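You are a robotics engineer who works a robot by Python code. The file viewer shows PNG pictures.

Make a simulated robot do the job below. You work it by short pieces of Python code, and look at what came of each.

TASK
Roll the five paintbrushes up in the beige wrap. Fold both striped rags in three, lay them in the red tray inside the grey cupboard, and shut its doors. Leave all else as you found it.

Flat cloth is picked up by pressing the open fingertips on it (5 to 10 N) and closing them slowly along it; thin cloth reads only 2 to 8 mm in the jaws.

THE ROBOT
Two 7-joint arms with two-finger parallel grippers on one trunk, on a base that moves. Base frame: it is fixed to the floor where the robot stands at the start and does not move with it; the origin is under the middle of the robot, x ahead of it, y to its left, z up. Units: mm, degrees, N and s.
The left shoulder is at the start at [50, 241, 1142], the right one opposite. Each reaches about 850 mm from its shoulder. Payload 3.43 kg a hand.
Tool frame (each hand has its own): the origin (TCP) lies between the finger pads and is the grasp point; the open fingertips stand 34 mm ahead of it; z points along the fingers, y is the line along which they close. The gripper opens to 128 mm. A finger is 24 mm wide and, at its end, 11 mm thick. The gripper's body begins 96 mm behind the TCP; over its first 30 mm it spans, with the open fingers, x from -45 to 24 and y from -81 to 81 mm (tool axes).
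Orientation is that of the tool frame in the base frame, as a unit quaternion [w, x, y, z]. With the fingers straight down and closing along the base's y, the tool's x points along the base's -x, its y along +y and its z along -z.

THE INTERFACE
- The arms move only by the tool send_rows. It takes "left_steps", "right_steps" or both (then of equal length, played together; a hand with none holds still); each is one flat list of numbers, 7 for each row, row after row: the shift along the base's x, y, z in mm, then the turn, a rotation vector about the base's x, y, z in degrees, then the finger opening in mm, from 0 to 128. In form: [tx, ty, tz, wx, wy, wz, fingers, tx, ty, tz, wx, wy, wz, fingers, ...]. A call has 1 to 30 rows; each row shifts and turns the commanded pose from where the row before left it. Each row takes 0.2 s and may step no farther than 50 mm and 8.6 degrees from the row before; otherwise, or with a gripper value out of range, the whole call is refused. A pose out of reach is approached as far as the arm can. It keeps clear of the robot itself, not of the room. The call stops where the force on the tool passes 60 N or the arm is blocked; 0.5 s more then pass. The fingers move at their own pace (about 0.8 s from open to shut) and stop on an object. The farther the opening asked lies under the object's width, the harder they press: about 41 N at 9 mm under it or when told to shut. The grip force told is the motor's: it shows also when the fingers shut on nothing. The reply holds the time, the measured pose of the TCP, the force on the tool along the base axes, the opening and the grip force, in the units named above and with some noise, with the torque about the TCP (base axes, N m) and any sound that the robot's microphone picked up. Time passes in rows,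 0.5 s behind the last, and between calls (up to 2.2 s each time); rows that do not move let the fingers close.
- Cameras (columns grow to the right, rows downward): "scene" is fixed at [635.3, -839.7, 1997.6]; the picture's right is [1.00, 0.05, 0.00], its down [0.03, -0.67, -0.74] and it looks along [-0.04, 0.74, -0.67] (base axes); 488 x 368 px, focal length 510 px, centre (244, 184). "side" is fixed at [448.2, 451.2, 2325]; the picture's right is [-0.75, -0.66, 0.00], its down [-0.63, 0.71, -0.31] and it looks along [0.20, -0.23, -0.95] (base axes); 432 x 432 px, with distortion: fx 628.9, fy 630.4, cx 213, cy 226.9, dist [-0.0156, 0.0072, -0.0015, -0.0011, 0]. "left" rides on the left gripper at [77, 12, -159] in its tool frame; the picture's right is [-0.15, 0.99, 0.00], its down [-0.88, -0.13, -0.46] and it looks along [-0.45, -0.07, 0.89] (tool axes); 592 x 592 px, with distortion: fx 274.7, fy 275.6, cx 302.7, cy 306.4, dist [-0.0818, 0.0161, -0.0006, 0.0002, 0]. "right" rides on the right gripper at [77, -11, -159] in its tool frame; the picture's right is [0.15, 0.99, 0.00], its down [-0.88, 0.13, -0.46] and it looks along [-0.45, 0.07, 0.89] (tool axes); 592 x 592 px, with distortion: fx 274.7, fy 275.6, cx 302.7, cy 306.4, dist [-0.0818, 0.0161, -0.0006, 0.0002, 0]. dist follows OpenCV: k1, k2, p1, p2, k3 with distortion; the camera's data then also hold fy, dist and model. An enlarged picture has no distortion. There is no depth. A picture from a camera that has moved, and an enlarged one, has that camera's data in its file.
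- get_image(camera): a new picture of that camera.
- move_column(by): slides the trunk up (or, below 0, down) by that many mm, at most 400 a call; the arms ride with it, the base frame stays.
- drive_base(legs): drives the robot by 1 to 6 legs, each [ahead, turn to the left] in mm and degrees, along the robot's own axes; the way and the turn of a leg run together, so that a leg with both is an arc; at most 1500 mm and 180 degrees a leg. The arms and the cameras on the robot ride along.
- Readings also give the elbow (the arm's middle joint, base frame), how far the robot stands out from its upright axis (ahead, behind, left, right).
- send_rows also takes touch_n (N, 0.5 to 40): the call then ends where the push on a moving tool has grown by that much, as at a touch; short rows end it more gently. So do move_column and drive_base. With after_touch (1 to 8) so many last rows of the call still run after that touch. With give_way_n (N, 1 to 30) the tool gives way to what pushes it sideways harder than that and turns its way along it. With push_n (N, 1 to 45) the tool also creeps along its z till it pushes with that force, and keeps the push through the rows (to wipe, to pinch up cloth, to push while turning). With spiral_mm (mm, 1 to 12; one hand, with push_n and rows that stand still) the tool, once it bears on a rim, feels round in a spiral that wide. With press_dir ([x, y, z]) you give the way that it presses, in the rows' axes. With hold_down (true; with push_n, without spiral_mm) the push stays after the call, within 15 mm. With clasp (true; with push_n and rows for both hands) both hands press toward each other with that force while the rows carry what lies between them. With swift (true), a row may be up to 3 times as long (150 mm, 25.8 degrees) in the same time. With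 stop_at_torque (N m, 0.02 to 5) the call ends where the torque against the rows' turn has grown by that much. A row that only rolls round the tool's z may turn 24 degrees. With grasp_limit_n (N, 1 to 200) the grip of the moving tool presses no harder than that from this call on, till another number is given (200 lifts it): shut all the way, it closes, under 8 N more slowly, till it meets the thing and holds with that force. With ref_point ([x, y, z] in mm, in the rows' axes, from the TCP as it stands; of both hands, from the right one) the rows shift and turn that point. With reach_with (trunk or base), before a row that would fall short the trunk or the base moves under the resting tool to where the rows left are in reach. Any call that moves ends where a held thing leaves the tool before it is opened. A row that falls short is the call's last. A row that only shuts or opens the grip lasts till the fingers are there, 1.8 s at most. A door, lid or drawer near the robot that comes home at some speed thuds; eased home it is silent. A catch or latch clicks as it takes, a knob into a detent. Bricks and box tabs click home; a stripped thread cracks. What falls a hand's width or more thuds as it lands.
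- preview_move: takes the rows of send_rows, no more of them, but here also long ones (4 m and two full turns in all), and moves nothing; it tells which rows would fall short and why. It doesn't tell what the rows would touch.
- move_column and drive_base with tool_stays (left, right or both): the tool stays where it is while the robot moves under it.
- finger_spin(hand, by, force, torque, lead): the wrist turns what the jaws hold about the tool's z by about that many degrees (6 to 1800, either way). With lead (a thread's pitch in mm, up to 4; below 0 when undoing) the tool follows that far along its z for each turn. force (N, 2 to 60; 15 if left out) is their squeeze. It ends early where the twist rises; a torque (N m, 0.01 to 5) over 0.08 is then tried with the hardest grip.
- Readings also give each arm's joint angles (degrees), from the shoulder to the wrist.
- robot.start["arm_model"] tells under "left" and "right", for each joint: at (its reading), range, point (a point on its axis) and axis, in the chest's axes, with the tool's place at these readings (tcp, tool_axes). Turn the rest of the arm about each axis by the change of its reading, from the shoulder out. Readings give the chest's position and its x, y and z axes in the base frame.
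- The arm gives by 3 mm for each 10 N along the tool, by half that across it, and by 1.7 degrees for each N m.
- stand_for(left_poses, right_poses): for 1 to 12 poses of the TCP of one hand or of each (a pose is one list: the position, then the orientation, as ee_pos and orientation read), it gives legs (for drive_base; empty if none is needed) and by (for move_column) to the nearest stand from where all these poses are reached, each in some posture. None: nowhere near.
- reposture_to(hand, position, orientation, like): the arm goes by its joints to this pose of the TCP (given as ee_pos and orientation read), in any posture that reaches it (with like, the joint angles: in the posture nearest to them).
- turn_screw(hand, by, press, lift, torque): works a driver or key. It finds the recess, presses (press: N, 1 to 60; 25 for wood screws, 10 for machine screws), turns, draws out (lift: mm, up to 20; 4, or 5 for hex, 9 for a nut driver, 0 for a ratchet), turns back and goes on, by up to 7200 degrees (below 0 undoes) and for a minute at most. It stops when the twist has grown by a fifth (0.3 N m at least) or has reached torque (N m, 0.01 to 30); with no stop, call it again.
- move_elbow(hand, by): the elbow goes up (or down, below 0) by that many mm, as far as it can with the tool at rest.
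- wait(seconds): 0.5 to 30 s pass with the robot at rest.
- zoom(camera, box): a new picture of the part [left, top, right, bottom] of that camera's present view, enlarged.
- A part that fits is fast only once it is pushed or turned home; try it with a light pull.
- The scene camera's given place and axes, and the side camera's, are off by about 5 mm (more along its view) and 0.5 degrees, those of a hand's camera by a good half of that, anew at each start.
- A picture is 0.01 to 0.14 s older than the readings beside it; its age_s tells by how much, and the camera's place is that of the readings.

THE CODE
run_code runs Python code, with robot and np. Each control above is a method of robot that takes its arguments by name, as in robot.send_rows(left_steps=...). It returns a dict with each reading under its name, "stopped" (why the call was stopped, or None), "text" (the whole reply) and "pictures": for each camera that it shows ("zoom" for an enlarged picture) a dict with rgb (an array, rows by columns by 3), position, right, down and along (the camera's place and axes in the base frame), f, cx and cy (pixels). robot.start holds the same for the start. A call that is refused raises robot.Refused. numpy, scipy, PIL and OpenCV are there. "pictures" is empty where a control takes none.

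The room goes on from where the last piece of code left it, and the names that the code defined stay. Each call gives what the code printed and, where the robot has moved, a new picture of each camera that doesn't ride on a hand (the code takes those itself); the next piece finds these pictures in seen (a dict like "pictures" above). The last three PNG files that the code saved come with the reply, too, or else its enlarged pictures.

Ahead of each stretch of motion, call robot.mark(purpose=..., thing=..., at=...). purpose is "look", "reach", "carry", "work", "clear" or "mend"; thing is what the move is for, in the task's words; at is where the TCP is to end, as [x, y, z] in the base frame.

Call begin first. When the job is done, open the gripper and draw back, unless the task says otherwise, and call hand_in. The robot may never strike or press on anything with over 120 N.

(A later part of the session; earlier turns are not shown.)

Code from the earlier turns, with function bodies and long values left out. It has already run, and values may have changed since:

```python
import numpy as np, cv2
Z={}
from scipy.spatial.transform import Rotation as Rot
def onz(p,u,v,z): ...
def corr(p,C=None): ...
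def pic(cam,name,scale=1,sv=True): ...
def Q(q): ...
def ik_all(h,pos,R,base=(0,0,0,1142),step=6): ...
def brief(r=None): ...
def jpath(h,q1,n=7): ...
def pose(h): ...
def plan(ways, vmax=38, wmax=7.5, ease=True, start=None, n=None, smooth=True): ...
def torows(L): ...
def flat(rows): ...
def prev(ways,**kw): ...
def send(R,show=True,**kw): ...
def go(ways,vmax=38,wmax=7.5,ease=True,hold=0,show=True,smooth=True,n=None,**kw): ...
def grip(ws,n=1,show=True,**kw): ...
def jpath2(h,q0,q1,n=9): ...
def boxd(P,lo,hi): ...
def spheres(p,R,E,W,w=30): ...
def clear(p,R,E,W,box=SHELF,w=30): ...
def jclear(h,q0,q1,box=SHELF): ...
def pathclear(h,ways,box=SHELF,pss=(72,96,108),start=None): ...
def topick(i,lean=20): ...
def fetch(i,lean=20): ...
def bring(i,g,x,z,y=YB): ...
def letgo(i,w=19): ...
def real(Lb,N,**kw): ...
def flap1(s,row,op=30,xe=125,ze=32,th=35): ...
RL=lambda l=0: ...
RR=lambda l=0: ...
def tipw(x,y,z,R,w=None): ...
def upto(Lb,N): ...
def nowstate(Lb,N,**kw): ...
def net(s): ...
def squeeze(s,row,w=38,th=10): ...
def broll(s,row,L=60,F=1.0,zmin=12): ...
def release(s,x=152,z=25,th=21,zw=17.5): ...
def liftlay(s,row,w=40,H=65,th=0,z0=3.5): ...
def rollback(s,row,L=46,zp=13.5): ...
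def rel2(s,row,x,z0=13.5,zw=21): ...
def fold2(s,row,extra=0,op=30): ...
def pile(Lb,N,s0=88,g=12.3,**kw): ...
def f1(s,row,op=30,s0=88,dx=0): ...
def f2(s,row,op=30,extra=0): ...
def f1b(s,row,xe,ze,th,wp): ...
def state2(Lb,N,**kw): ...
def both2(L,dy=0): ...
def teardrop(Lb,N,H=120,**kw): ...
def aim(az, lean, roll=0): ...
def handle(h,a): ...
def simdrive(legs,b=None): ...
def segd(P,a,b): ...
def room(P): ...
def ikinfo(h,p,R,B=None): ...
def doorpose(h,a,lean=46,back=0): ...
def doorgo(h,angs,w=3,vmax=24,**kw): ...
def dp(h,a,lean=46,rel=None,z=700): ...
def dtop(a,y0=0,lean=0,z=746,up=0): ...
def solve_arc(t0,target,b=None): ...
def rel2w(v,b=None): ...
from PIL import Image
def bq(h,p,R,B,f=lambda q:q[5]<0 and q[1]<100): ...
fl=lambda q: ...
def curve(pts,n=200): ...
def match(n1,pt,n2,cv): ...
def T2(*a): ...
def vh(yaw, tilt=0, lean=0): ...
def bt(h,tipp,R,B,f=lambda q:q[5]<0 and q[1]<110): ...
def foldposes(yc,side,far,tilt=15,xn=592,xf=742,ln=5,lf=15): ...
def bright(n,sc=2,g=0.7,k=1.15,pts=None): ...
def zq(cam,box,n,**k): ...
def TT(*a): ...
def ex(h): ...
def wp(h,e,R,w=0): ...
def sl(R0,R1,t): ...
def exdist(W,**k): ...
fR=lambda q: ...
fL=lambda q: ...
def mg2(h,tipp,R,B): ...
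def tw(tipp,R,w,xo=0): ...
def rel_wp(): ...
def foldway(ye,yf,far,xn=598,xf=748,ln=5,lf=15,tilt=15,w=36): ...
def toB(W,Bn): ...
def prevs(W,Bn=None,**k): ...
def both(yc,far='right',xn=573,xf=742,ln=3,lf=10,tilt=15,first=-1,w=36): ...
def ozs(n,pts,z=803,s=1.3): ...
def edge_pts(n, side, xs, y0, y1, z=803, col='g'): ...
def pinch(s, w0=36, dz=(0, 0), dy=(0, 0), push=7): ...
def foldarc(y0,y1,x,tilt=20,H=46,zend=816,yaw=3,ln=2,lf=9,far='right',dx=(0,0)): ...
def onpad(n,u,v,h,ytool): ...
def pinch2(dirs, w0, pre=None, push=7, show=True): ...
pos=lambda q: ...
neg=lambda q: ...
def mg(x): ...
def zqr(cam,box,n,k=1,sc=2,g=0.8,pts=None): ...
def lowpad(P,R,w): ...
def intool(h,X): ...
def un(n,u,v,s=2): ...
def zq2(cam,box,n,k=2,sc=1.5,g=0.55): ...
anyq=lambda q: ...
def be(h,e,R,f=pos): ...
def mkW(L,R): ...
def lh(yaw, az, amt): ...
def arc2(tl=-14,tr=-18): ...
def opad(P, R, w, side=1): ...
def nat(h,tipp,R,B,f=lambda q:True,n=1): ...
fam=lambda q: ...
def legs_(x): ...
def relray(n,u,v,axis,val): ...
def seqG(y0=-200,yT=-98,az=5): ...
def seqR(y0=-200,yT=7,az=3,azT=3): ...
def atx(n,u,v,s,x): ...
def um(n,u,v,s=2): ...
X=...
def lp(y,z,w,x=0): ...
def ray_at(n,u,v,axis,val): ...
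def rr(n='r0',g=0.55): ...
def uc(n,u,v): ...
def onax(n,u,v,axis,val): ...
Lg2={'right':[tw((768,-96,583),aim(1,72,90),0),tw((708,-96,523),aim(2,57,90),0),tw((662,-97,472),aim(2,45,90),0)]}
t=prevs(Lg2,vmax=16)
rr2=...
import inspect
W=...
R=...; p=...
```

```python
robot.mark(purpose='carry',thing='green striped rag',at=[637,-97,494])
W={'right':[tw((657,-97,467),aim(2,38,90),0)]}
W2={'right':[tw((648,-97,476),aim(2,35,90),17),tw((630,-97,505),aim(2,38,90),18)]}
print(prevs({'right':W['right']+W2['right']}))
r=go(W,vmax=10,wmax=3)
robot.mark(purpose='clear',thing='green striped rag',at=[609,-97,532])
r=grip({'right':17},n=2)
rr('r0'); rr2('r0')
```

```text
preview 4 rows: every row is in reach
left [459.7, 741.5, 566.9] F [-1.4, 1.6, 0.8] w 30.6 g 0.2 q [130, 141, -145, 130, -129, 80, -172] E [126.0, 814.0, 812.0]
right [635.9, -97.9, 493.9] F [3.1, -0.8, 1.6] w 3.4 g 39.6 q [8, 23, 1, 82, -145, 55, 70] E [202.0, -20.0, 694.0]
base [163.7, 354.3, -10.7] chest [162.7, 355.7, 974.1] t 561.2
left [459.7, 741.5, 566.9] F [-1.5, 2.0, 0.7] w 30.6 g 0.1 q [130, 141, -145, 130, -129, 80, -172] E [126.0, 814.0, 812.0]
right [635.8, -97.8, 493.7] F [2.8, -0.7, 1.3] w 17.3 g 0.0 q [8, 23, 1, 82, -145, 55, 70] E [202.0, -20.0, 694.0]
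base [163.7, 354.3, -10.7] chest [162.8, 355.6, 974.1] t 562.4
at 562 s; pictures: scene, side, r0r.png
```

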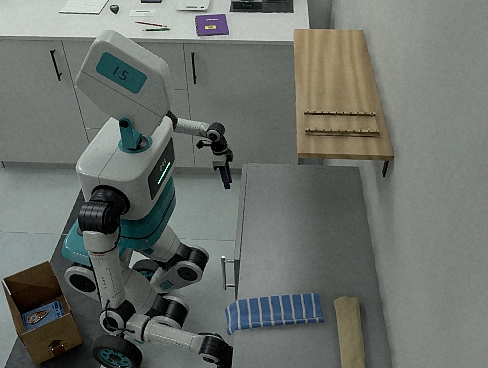

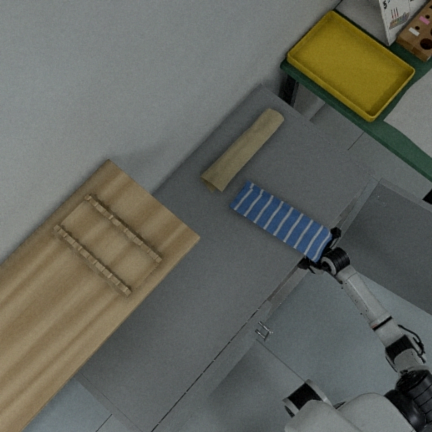

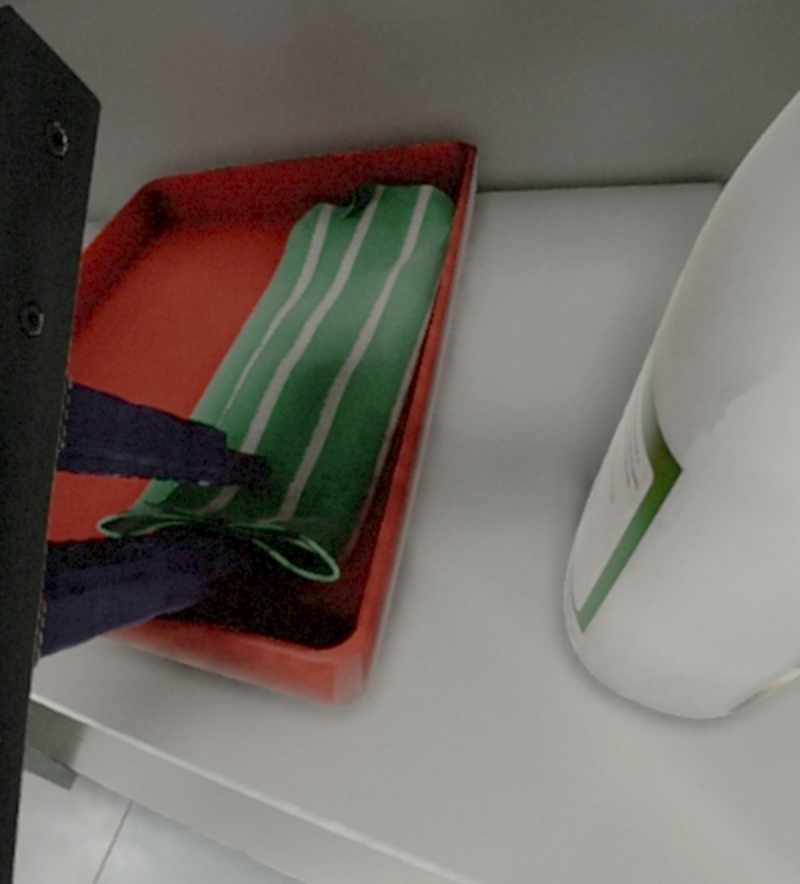

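```python
W2={'right':[tw((647,-97,474),aim(2,35,90),17),tw((637,-97,488),aim(2,35,90),17),tw((622,-97,515),aim(2,42,90),18)]}
print(prevs(W2))
r=go(W2,vmax=8,wmax=3)
rr('r0'); rr2('r0')
```

```text
preview 3 rows: every row is in reach
left [459.7, 741.5, 567.0] F [-1.6, 1.8, 0.8] w 30.6 g 0.1 q [130, 141, -145, 130, -129, 80, -172] E [126.0, 814.0, 812.0]
right [598.8, -97.8, 540.3] F [2.6, -2.2, -0.2] w 17.3 g 0.1 q [-2, 26, 6, 98, -142, 57, 72] E [151.0, -25.0, 695.0]
base [163.7, 354.3, -10.7] chest [162.7, 355.6, 974.1] t 564.5
at 565 s; pictures: scene, side, r0r.png
```

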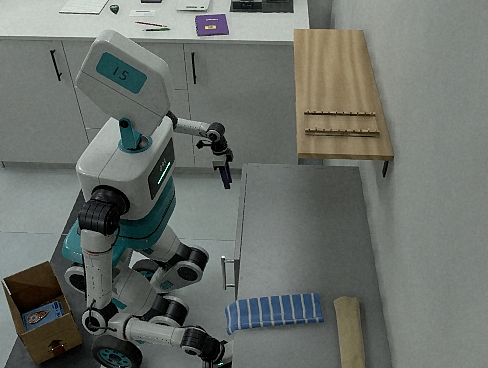

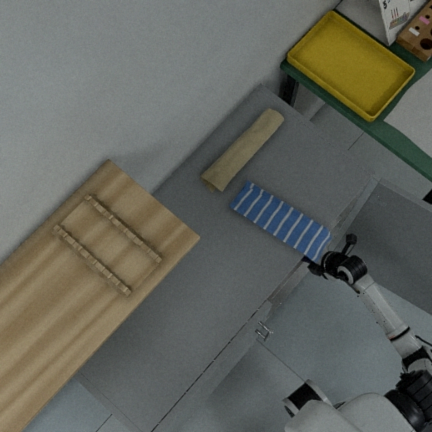

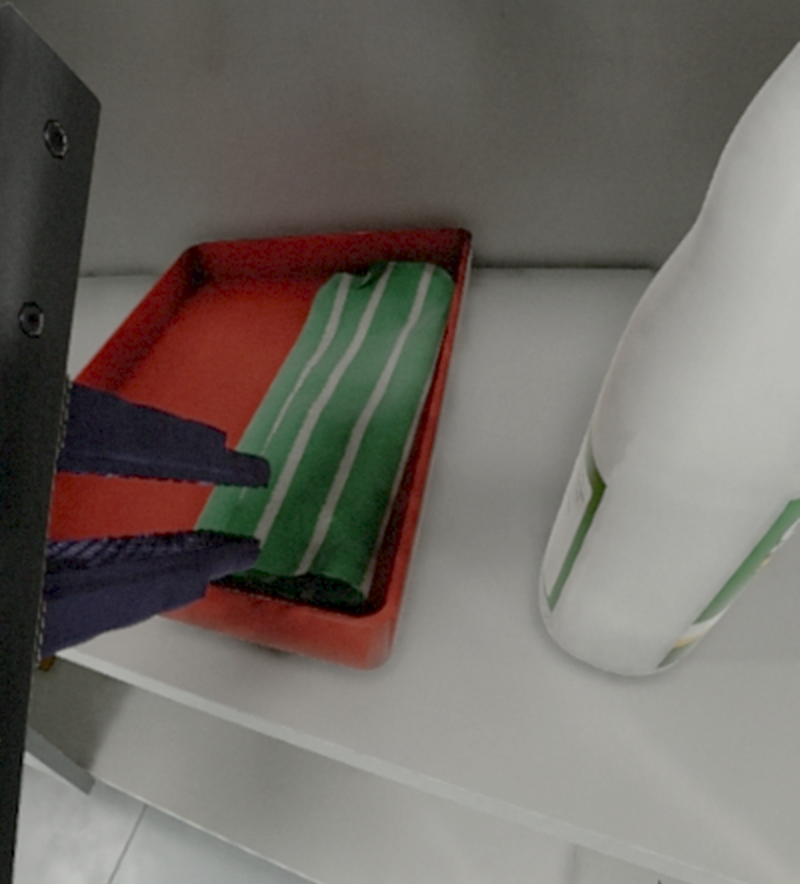

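```python
zqr('right',(250,80,530,400),'a',k=-1,sc=2)
RK=aim(6,115,90); T=np.array([548,-67,796.]); tp=T-45*RK[:,2]; print(tp)
W={'right':[tw((575,-110,590),aim(2,65,90),30),tw((515,-115,690),aim(3,95,90),44),tw((500,-88,755),aim(5,110,90),48),tw(tp,RK,48)]}
print(prevs(W))
p,R=tw(tp,RK,48)[:2]
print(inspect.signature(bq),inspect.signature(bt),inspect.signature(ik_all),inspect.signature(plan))
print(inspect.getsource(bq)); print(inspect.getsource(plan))
```

```text
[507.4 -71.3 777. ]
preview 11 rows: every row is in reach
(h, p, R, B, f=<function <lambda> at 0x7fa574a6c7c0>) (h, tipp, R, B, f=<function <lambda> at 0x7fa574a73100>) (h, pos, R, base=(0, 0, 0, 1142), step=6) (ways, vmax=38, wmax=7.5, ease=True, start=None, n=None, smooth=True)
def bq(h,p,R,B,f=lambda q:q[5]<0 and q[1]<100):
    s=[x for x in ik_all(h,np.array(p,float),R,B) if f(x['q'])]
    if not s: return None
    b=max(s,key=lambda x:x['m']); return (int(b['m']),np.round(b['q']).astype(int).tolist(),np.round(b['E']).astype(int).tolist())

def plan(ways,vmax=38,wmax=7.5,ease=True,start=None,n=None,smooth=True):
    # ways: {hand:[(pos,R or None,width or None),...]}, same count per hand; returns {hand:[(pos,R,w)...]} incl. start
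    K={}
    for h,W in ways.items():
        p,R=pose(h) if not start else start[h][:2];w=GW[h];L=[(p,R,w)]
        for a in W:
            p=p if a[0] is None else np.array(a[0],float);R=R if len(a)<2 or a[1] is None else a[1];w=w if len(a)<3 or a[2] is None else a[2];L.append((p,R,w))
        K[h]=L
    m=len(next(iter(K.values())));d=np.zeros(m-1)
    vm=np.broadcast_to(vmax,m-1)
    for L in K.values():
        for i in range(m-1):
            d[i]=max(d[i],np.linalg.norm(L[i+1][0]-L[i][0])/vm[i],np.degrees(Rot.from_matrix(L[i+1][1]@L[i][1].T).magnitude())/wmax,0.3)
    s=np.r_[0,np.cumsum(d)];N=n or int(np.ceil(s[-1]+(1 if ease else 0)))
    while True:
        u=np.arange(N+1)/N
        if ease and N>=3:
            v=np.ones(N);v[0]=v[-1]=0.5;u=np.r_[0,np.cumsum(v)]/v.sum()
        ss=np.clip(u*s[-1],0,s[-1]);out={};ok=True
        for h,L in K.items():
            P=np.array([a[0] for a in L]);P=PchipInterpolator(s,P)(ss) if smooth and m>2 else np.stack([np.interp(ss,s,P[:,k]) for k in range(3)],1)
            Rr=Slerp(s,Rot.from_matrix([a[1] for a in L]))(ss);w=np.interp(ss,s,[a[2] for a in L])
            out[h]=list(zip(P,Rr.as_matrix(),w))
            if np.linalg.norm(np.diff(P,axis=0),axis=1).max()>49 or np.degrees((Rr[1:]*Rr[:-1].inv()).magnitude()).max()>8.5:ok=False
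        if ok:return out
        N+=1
at 565 s; pictures: scene, side, ab.png
```

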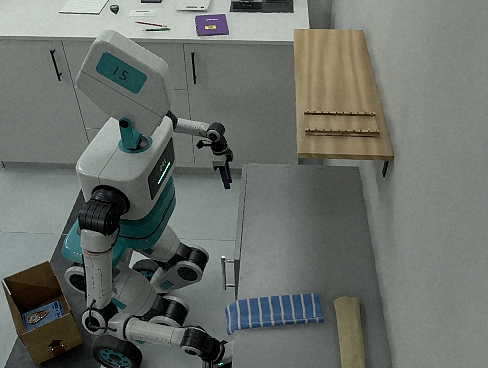

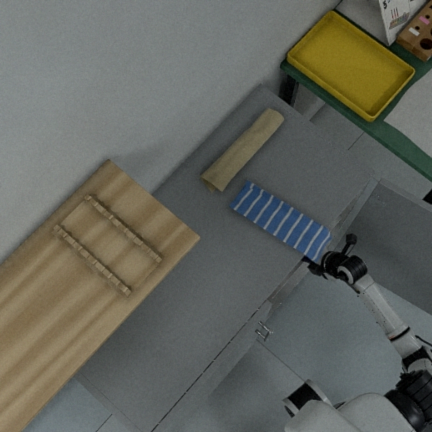

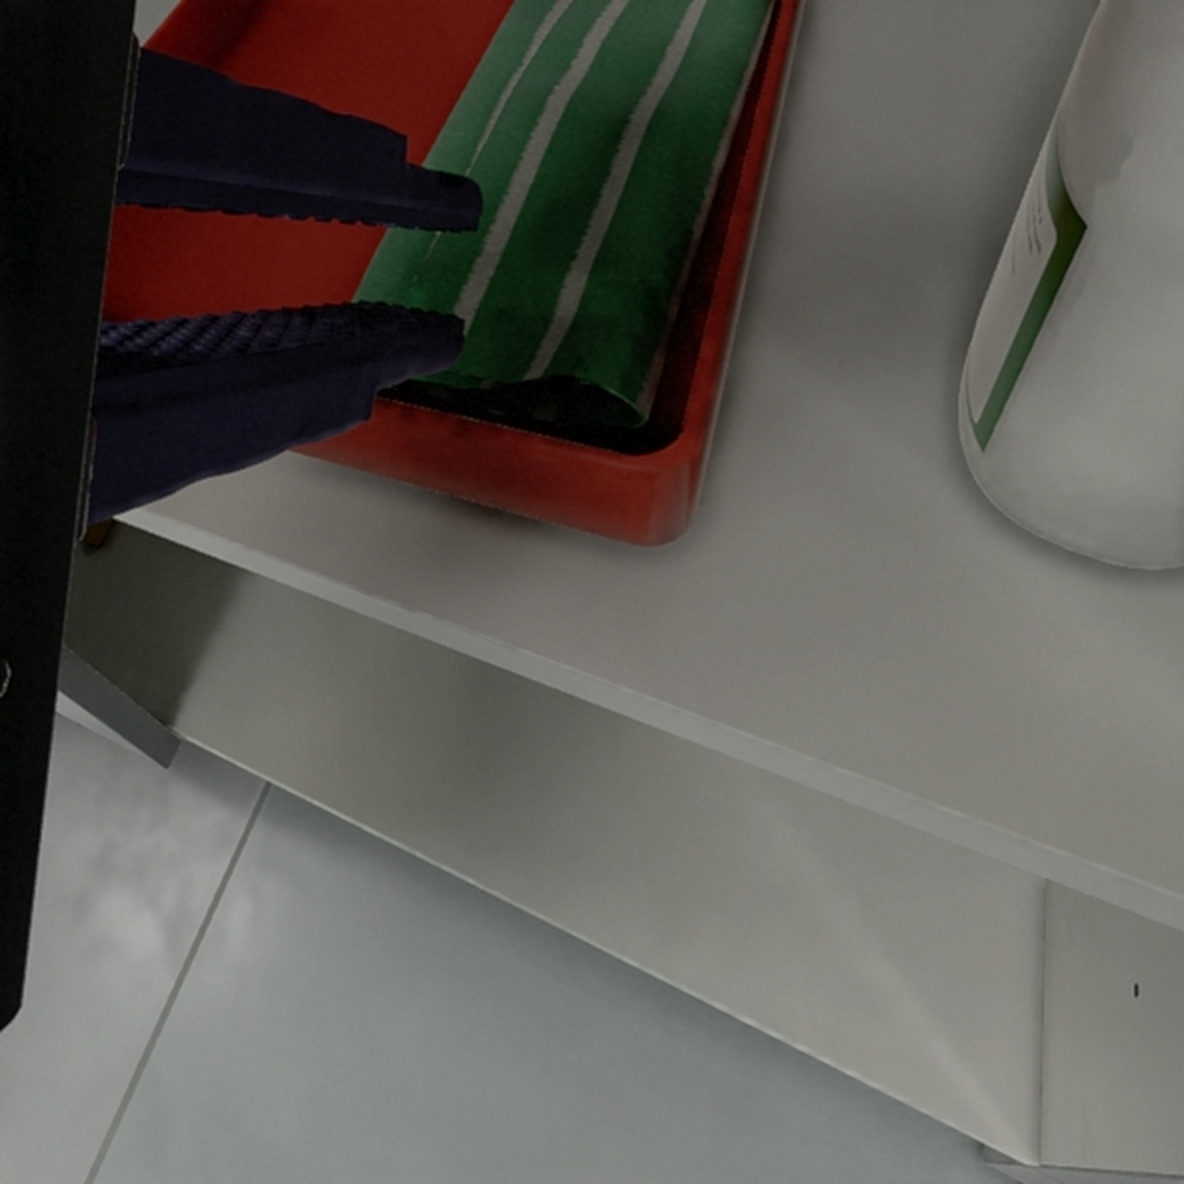

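```python
p0,R0=tw(tp,RK,48)[:2]
cl=[lp(31,85,57),lp(2,77,0)]
def A(x,y,z,l,az=3): return tw((x,y,z),aim(az,l,90),0)
up=[A(537,-67,850,106,6),A(522,-80,950,94,6),A(508,-150,1042,88,3)]
dn=[A(505,-190,890,92),A(508,-160,750,99),A(535,-100,714,101)]
en=[A(572,-60,730,106),A(620,-20,727,104),A(670,5,703,100),A(800,12,700,96),A(874,14,699,93)]
ly=[A(858,14,680,90),A(825,13,643,84),A(768,11,583,72),A(708,9,523,57),A(662,7,472,45),A(657,7,467,38)]
print(prevs({'right':W['right']+cl+up}))
def pv(ways):
    p,R=pose('right');rows=[]
    for a in ways:
        rows+=list(a[0]-p)+list(np.degrees(Rot.from_matrix(a[1]@R.T).as_rotvec()))+[a[2]];p,R=a[0],a[1]
    t=robot.preview_move(right_steps=[float(x) for x in rows])['text'];return t
try: print(pv(W['right']+cl+up+dn+en+ly))
except Exception as e: print(e)
```

```text
preview 21 rows: every row is in reach
every row is in reach
at 565 s; pictures: scene, side
```

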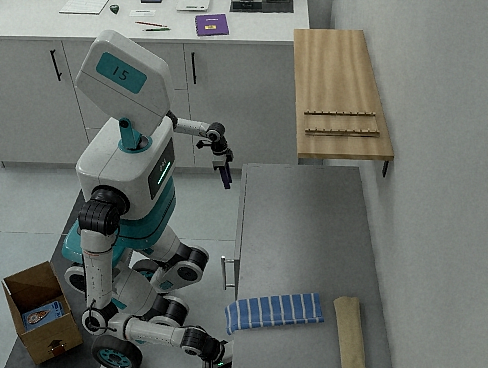

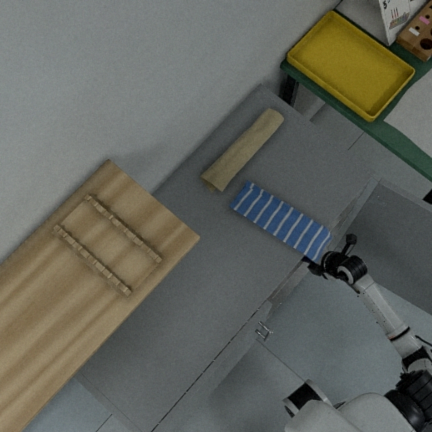

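```python
robot.mark(purpose='reach',thing='blue striped rag',at=[float(round(x)) for x in p0])
r=go(W,vmax=32,wmax=7)
rr('r1'); rr2('r1')
p0,R0=pose('right')
zqr('right',(230,260,420,450),'a',k=-1,sc=2)
```

```text
left [459.7, 741.5, 567.0] F [-1.6, 1.9, 0.7] w 30.6 g 0.0 q [130, 141, -145, 130, -129, 80, -172] E [126.0, 814.0, 812.0]
right [477.3, -74.1, 763.4] F [-0.1, -4.1, -1.7] w 46.9 g 0.0 q [-23, -1, 38, 110, -47, 56, -17] E [61.0, 124.0, 683.0]
base [163.7, 354.3, -10.7] chest [162.8, 355.6, 974.1] t 567.3
at 567 s; pictures: scene, side, r1r.png, ab.png
```

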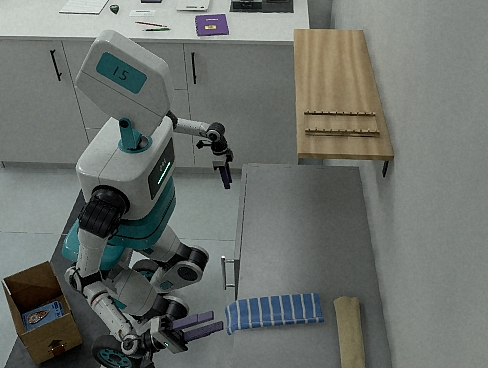

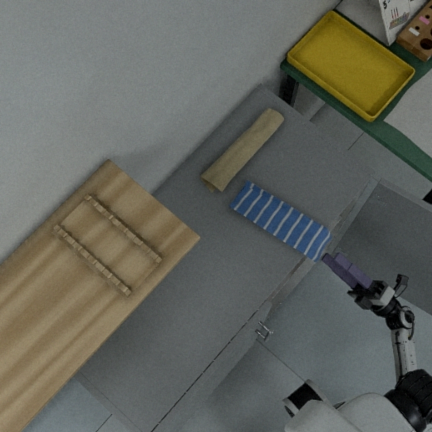

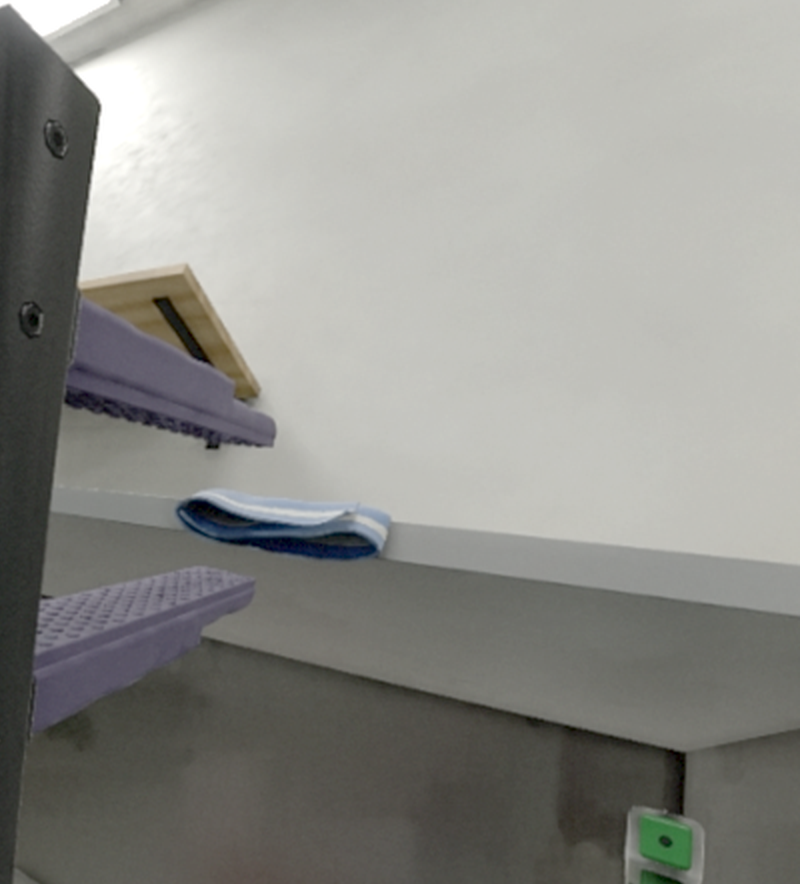

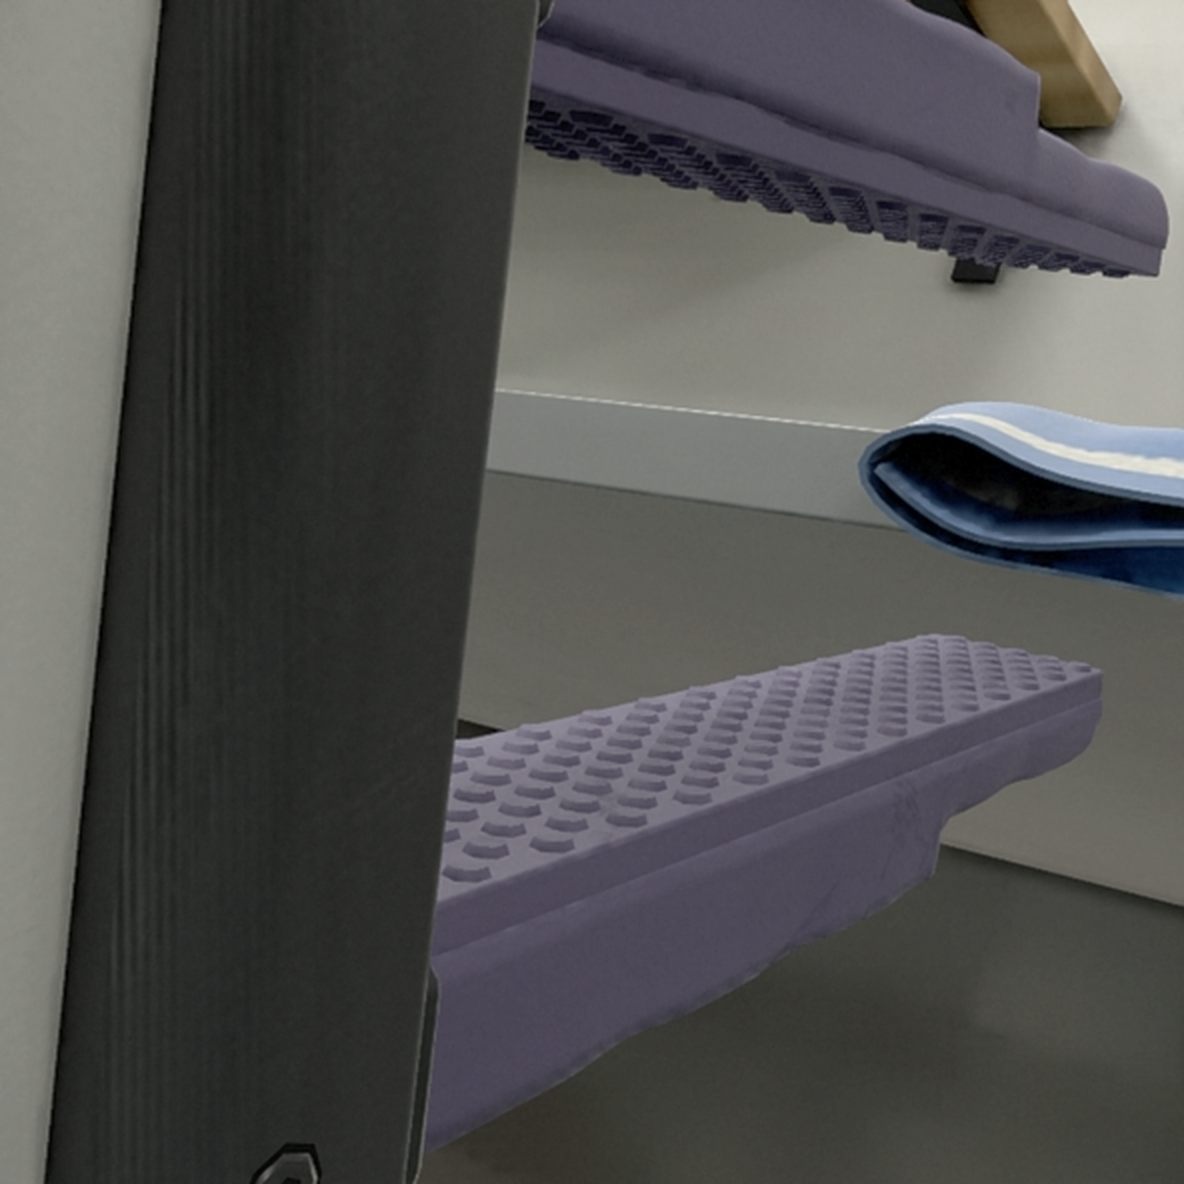

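```python
zqr('right',(225,270,355,400),'a',k=-1,sc=2)
zq('scene',(205,285,265,345),'b',sc=2)
zq('side',(295,212,355,272),'c',sc=2)
for k in 'abc': print(k,Z[k]['rgb'].shape)
```

```text
a (592, 592, 3)
b (368, 488, 3)
c (432, 432, 3)
at 567 s; pictures: ab.png, bb.png, cb.png
```

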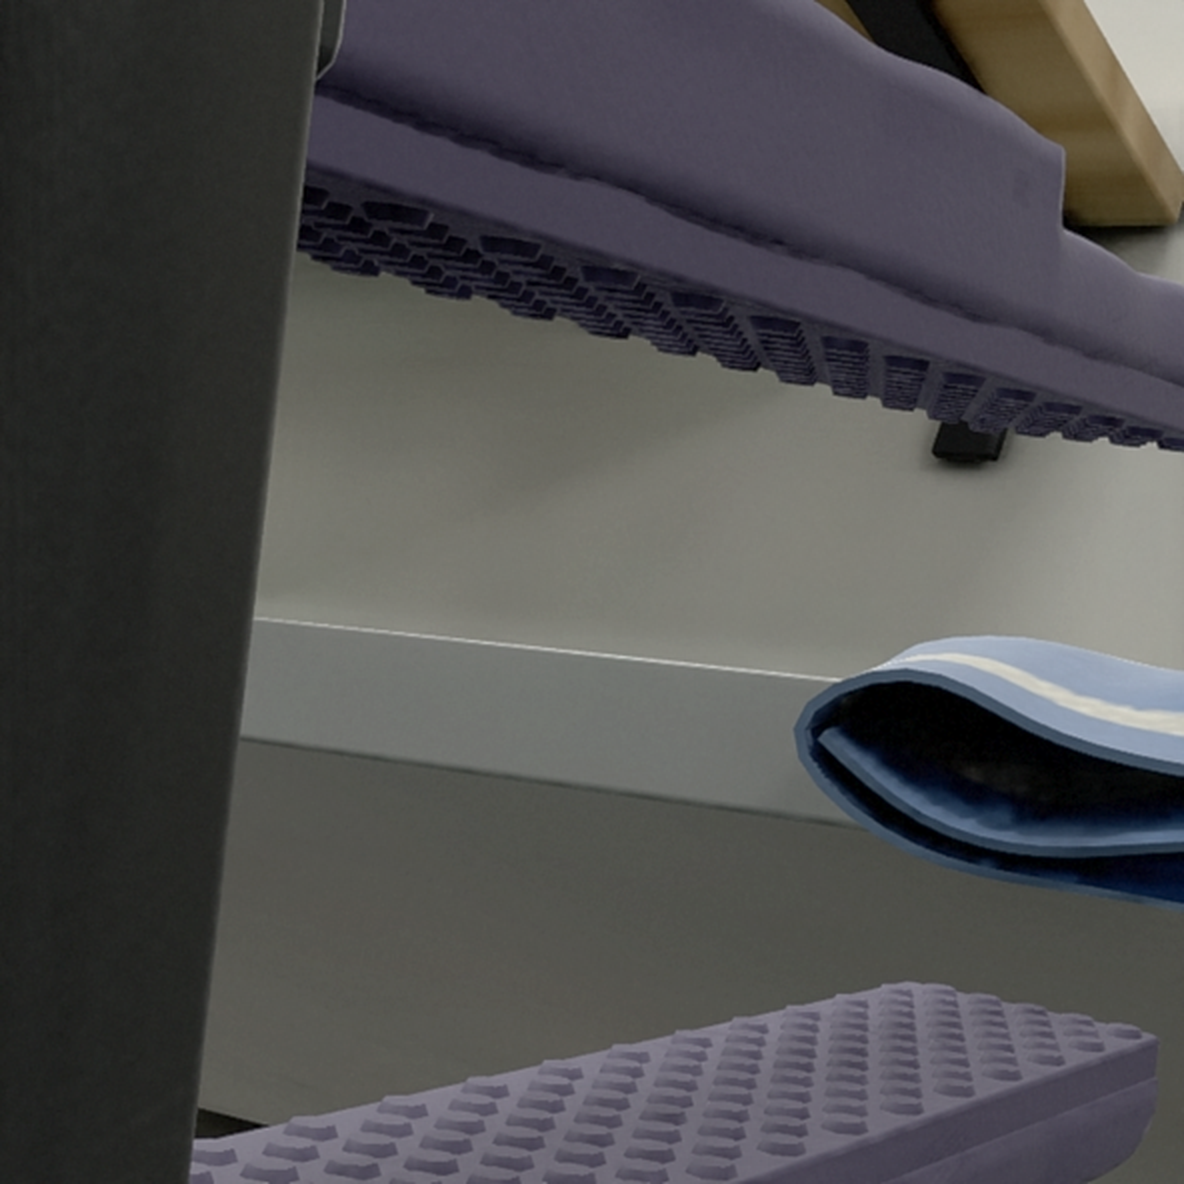

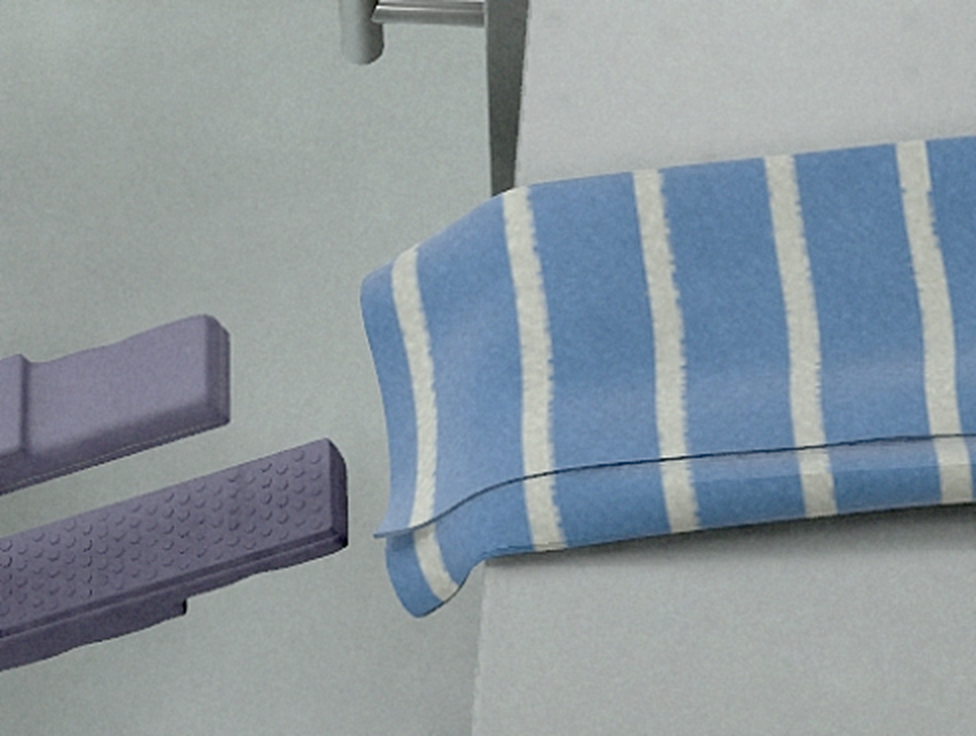

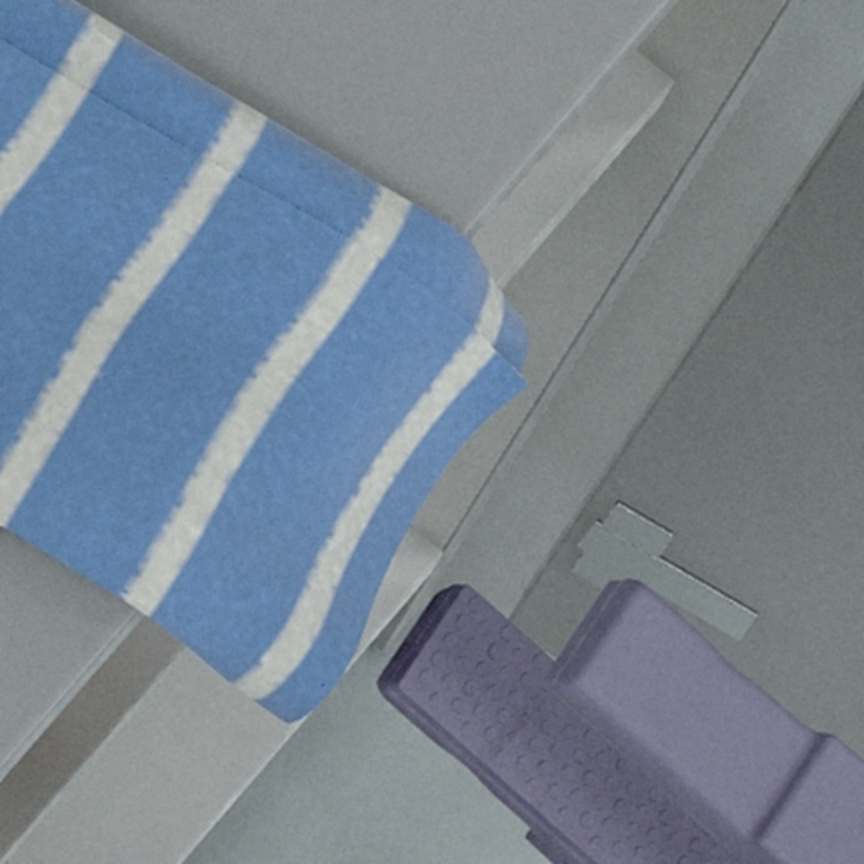

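```python
zqr('right',(247,190,377,320),'a',k=-1,sc=2)
def o2(n,u,v,axis,val):
    _,a,b_,s=um(n,u+384,v+100,2); return ray_at(n,a/s,b_/s,axis,val)
X,e=TT(um('r1',178+384,510+100),('b',362,288,2),('c',290,722,2)); print('left end',X,e,intool('right',X))
X,e=TT(um('r1',357+384,506+100),('b',375,536,2),('c',526,383,2)); print('flap corner',X,e,intool('right',X))
X,e=TT(um('r1',380+384,553+100),('b',420,616,2)); print('right end',X,e,intool('right',X))
for nm,(u,v) in dict(low_mid=(285,555),low_r=(330,559),low_l=(240,546),mid=(285,537),top=(285,524)).items():
    for x in (530,537,545):
        X=o2('r1',u,v,0,x); print(nm,X,intool('right',X))
for X in ([555,-67,801.3],[555,-67,783]): print(X,intool('right',X))
```

```text
Traceback (most recent call last):
  File "code309", line 4, in <module>
    X,e=TT(um('r1',178+384,510+100),('b',362,288,2),('c',290,722,2)); print('left end',X,e,intool('right',X))
        ~~^^^^^^^^^^^^^^^^^^^^^^^^^^^^^^^^^^^^^^^^^^^^^^^^^^^^^^^^^^
  File "code151", line 2, in TT
    X,e=T(*[(n,u/s,v/s) for n,u,v,s in a]); return np.round(X,1),e
        ~^^^^^^^^^^^^^^^^^^^^^^^^^^^^^^^^^
TypeError: 'numpy.ndarray' object is not callable
at 567 s; pictures: ab.png
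```

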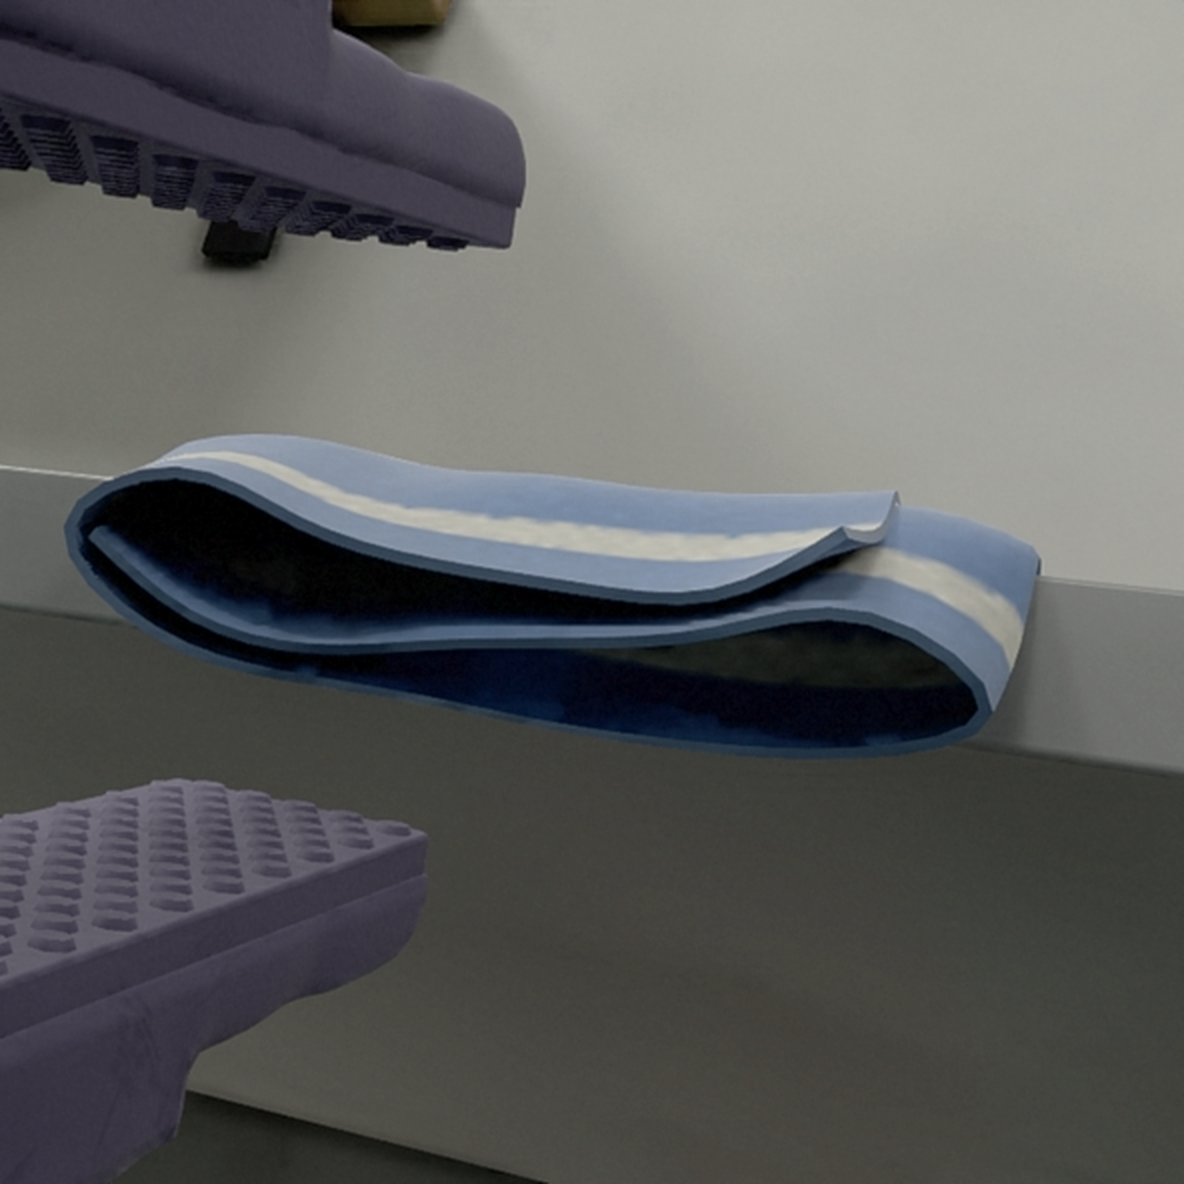

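```python
def T(*a):
    O=[];D=[]
    for n,u,v in a:
        P=corr(Z[n]); x=onz(P,u,v,300.); y=onz(P,u,v,600.)
        d=(y-x)/np.linalg.norm(y-x); O.append(x);D.append(d)
    M=sum(np.eye(3)-np.outer(d,d) for d in D); b=sum((np.eye(3)-np.outer(d,d))@o for o,d in zip(O,D))
    X=np.linalg.solve(M,b)
    return X,[round(float(np.linalg.norm((np.eye(3)-np.outer(d,d))@(X-o))),1) for o,d in zip(O,D)]
X,e=TT(um('a',66,530),('b',362,288,2),('c',290,722,2)); print('left end',X,e,intool('right',X))
X,e=TT(um('a',843,530),('b',375,536,2),('c',526,383,2)); print('flap corner',X,e,intool('right',X))
X,e=TT(um('a',990,715),('b',420,616,2)); print('right end',X,e,intool('right',X))
def o3(n,u,v,axis,val):
    _,a,b_,s=um(n,u,v); return ray_at(n,a/s,b_/s,axis,val)
for nm,(u,v) in dict(low_mid=(540,728),low_r=(760,756),low_l=(330,688),mid=(540,640),top=(540,585)).items():
    for x in (530,537,545):
        X=o3('a',u,v,0,x); print(nm,X,intool('right',X))
for X in ([555,-67,801.3],[555,-67,783]): print(X,intool('right',X))
print('edge top',o3('a',1100,583,0,555),o3('a',60,472,0,555),'bottom',o3('a',1100,765,0,555),o3('a',60,615,0,555))
```

```text
left end [524.  -34.1 780.4] [1.4, 1.9, 2.2] [-34.7   5.8  53.2]
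flap corner [ 532.2 -105.9  792.6] [0.9, 1.0, 0.7] [37.6 -5.1 58.7]
right end [ 542.9 -118.8  782.1] [0.7, 0.7] [51.5  8.3 62.7]
low_mid [530.  -84.4 771.2] [16.  14.4 49.8]
low_mid [537.  -81.4 773.5] [13.7 15.3 57.4]
low_mid [545.  -78.  776.1] [11.2 16.5 66.1]
low_r [ 530.  -103.9  771.6] [35.3 13.1 48.1]
low_r [ 537.  -101.6  773.9] [33.8 14.  55.6]
low_r [545.  -99.  776.5] [32.1 15.1 64.2]
low_l [530.  -63.7 771.9] [-4.6 14.7 52.2]
low_l [537.  -60.  774.3] [-7.5 15.6 59.8]
low_l [545.  -55.7 776.9] [-11.   16.8  68.6]
mid [530.  -82.4 779.2] [14.   7.2 53.4]
mid [537.  -79.3 781.8] [11.6  7.9 61.1]
mid [545.  -75.8 784.7] [ 9.   8.8 69.9]
top [530.  -81.  784.4] [12.6  2.6 55.7]
top [537.  -77.9 787.2] [10.2  3.1 63.5]
top [545.  -74.4 790.3] [ 7.6  3.7 72.4]
[555, -67, 801.3] [ 1.3 -1.7 86.7]
[555, -67, 783] [ 1.4 14.9 79. ]
edge top [ 555.  -122.4  800.8] [555.   -8.9 801.2] bottom [ 555.  -125.3  783.6] [555.  -15.2 784. ]
at 567 s; pictures: none, as the robot has not moved
```

```python
W={'right':[lp(25,50,48,8),lp(24,76,48,8)]}
print(prevs(W))
robot.mark(purpose='reach',thing='blue striped rag',at=[float(round(x)) for x in lp(2,77,0,8)[0]])
r=go(W,vmax=12,wmax=4)
zqr('right',(247,215,377,345),'a',k=-1,sc=2)
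zq('scene',(205,285,265,345),'b',sc=2)
```

```text
preview 3 rows: every row is in reach
left [459.7, 741.5, 567.0] F [-1.7, 2.0, 0.7] w 30.6 g 0.0 q [130, 141, -145, 130, -129, 80, -172] E [126.0, 814.0, 812.0]
right [516.0, -78.0, 780.5] F [-0.4, -3.7, -0.9] w 46.9 g 0.3 q [-18, 2, 34, 110, -50, 50, -15] E [83.0, 104.0, 675.0]
base [163.7, 354.3, -10.7] chest [162.8, 355.6, 974.1] t 568.8
at 569 s; pictures: scene, side, ab.png, bb.png
```

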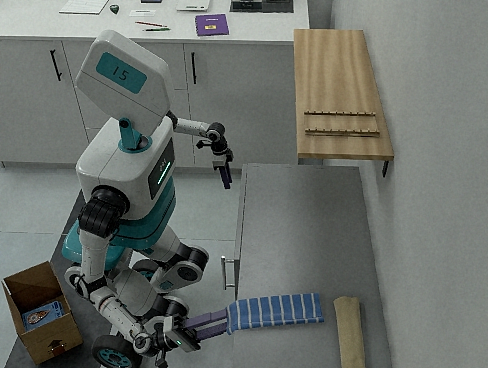

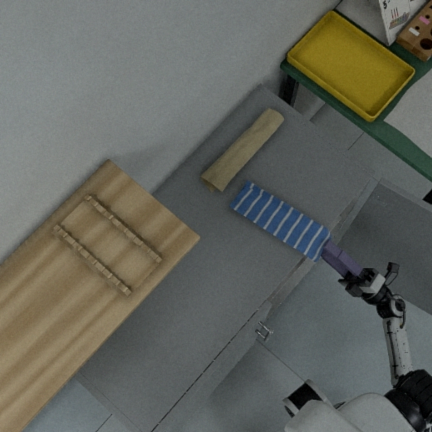

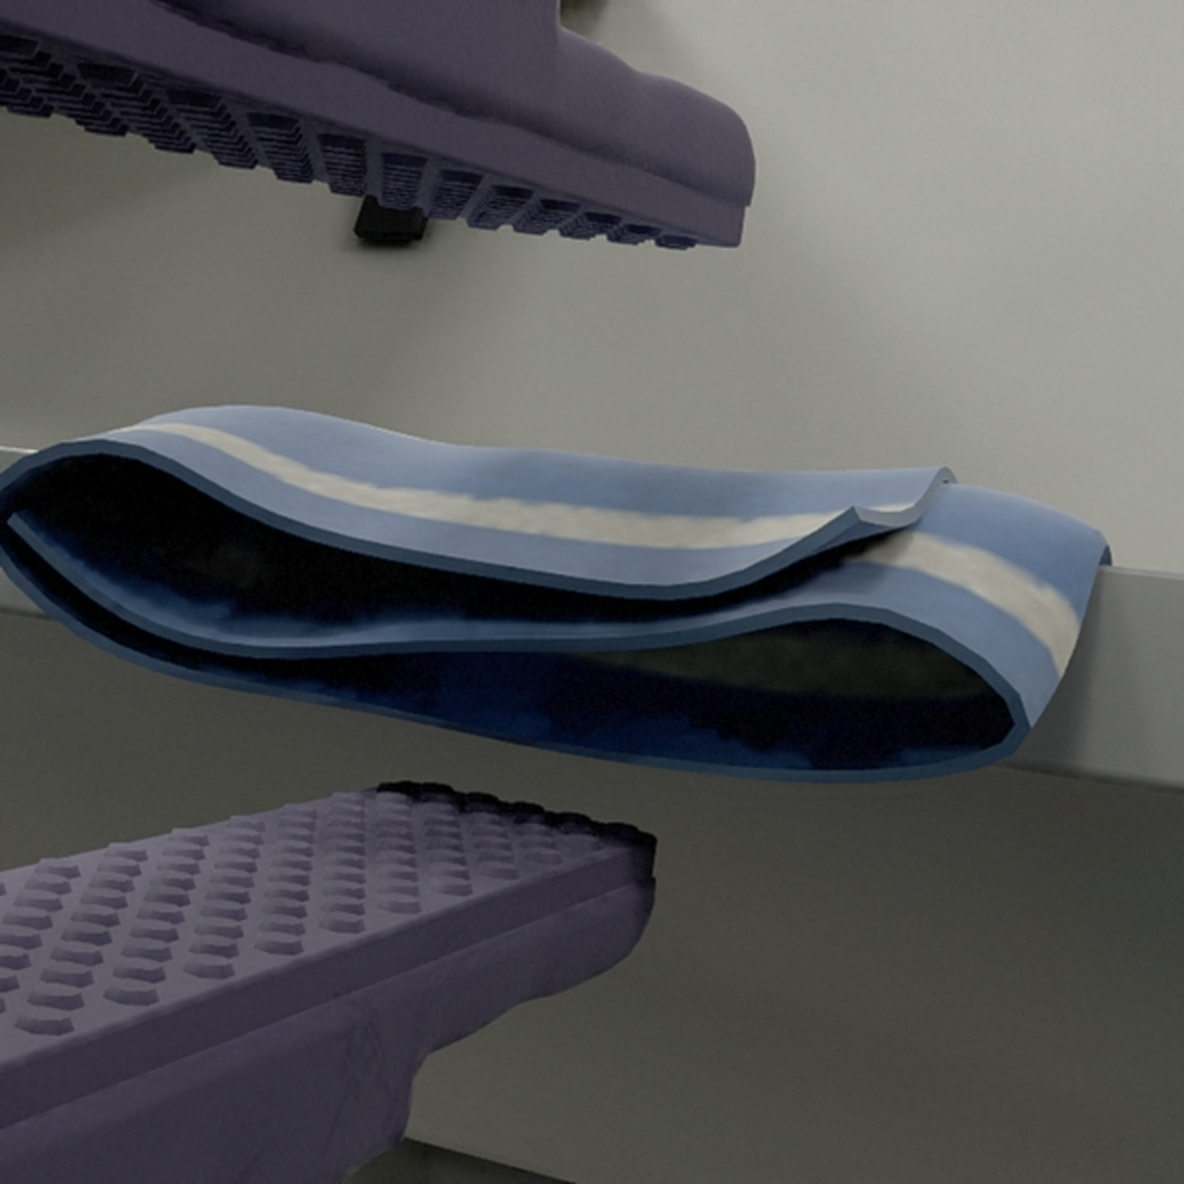

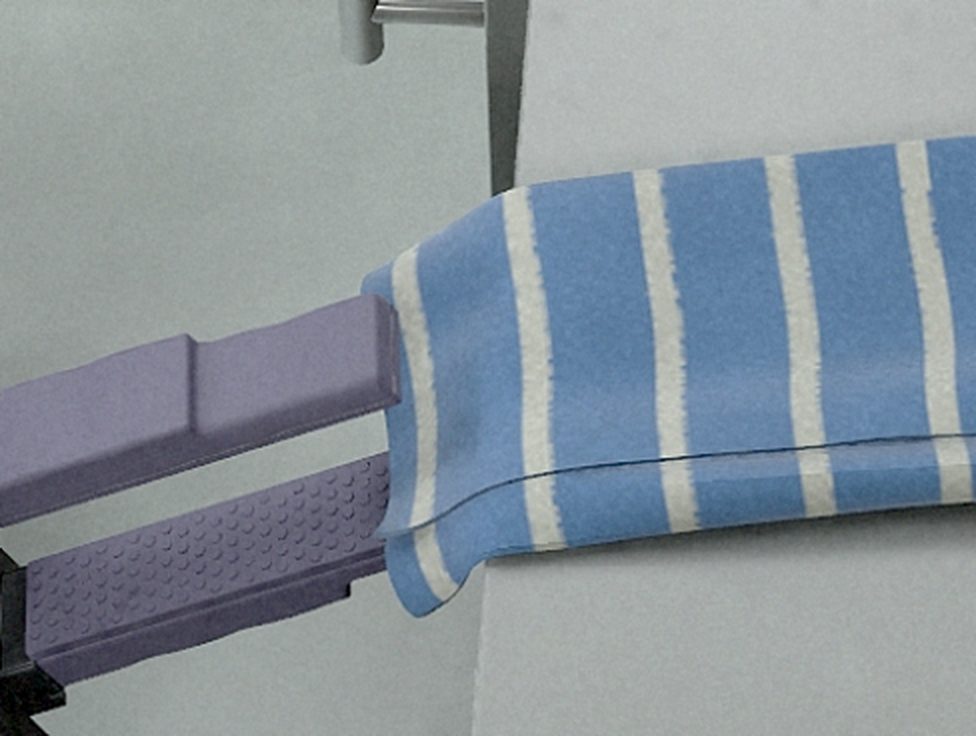

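```python
W={'right':[lp(16,76.5,36,8),lp(8,76.5,20,8),lp(2,77,0,8)]}
print(prevs(W))
r=go(W,vmax=2.5,wmax=4,hold=3,n=7)
zqr('right',(247,215,377,345),'a',k=-1,sc=2)
zq('scene',(205,285,265,345),'b',sc=2)
```

```text
preview 2 rows: every row is in reach
left [459.6, 741.6, 567.0] F [-1.5, 1.8, 0.9] w 30.6 g 0.0 q [130, 141, -145, 130, -129, 80, -172] E [126.0, 814.0, 812.0]
right [516.6, -77.9, 780.7] F [-1.4, -4.3, 2.2] w 3.4 g 41.2 q [-18, 2, 34, 109, -50, 51, -16] E [86.0, 105.0, 673.9]
base [163.7, 354.3, -10.7] chest [162.4, 355.8, 974.2] t 571.4
at 571 s; pictures: scene, side, ab.png, bb.png
```

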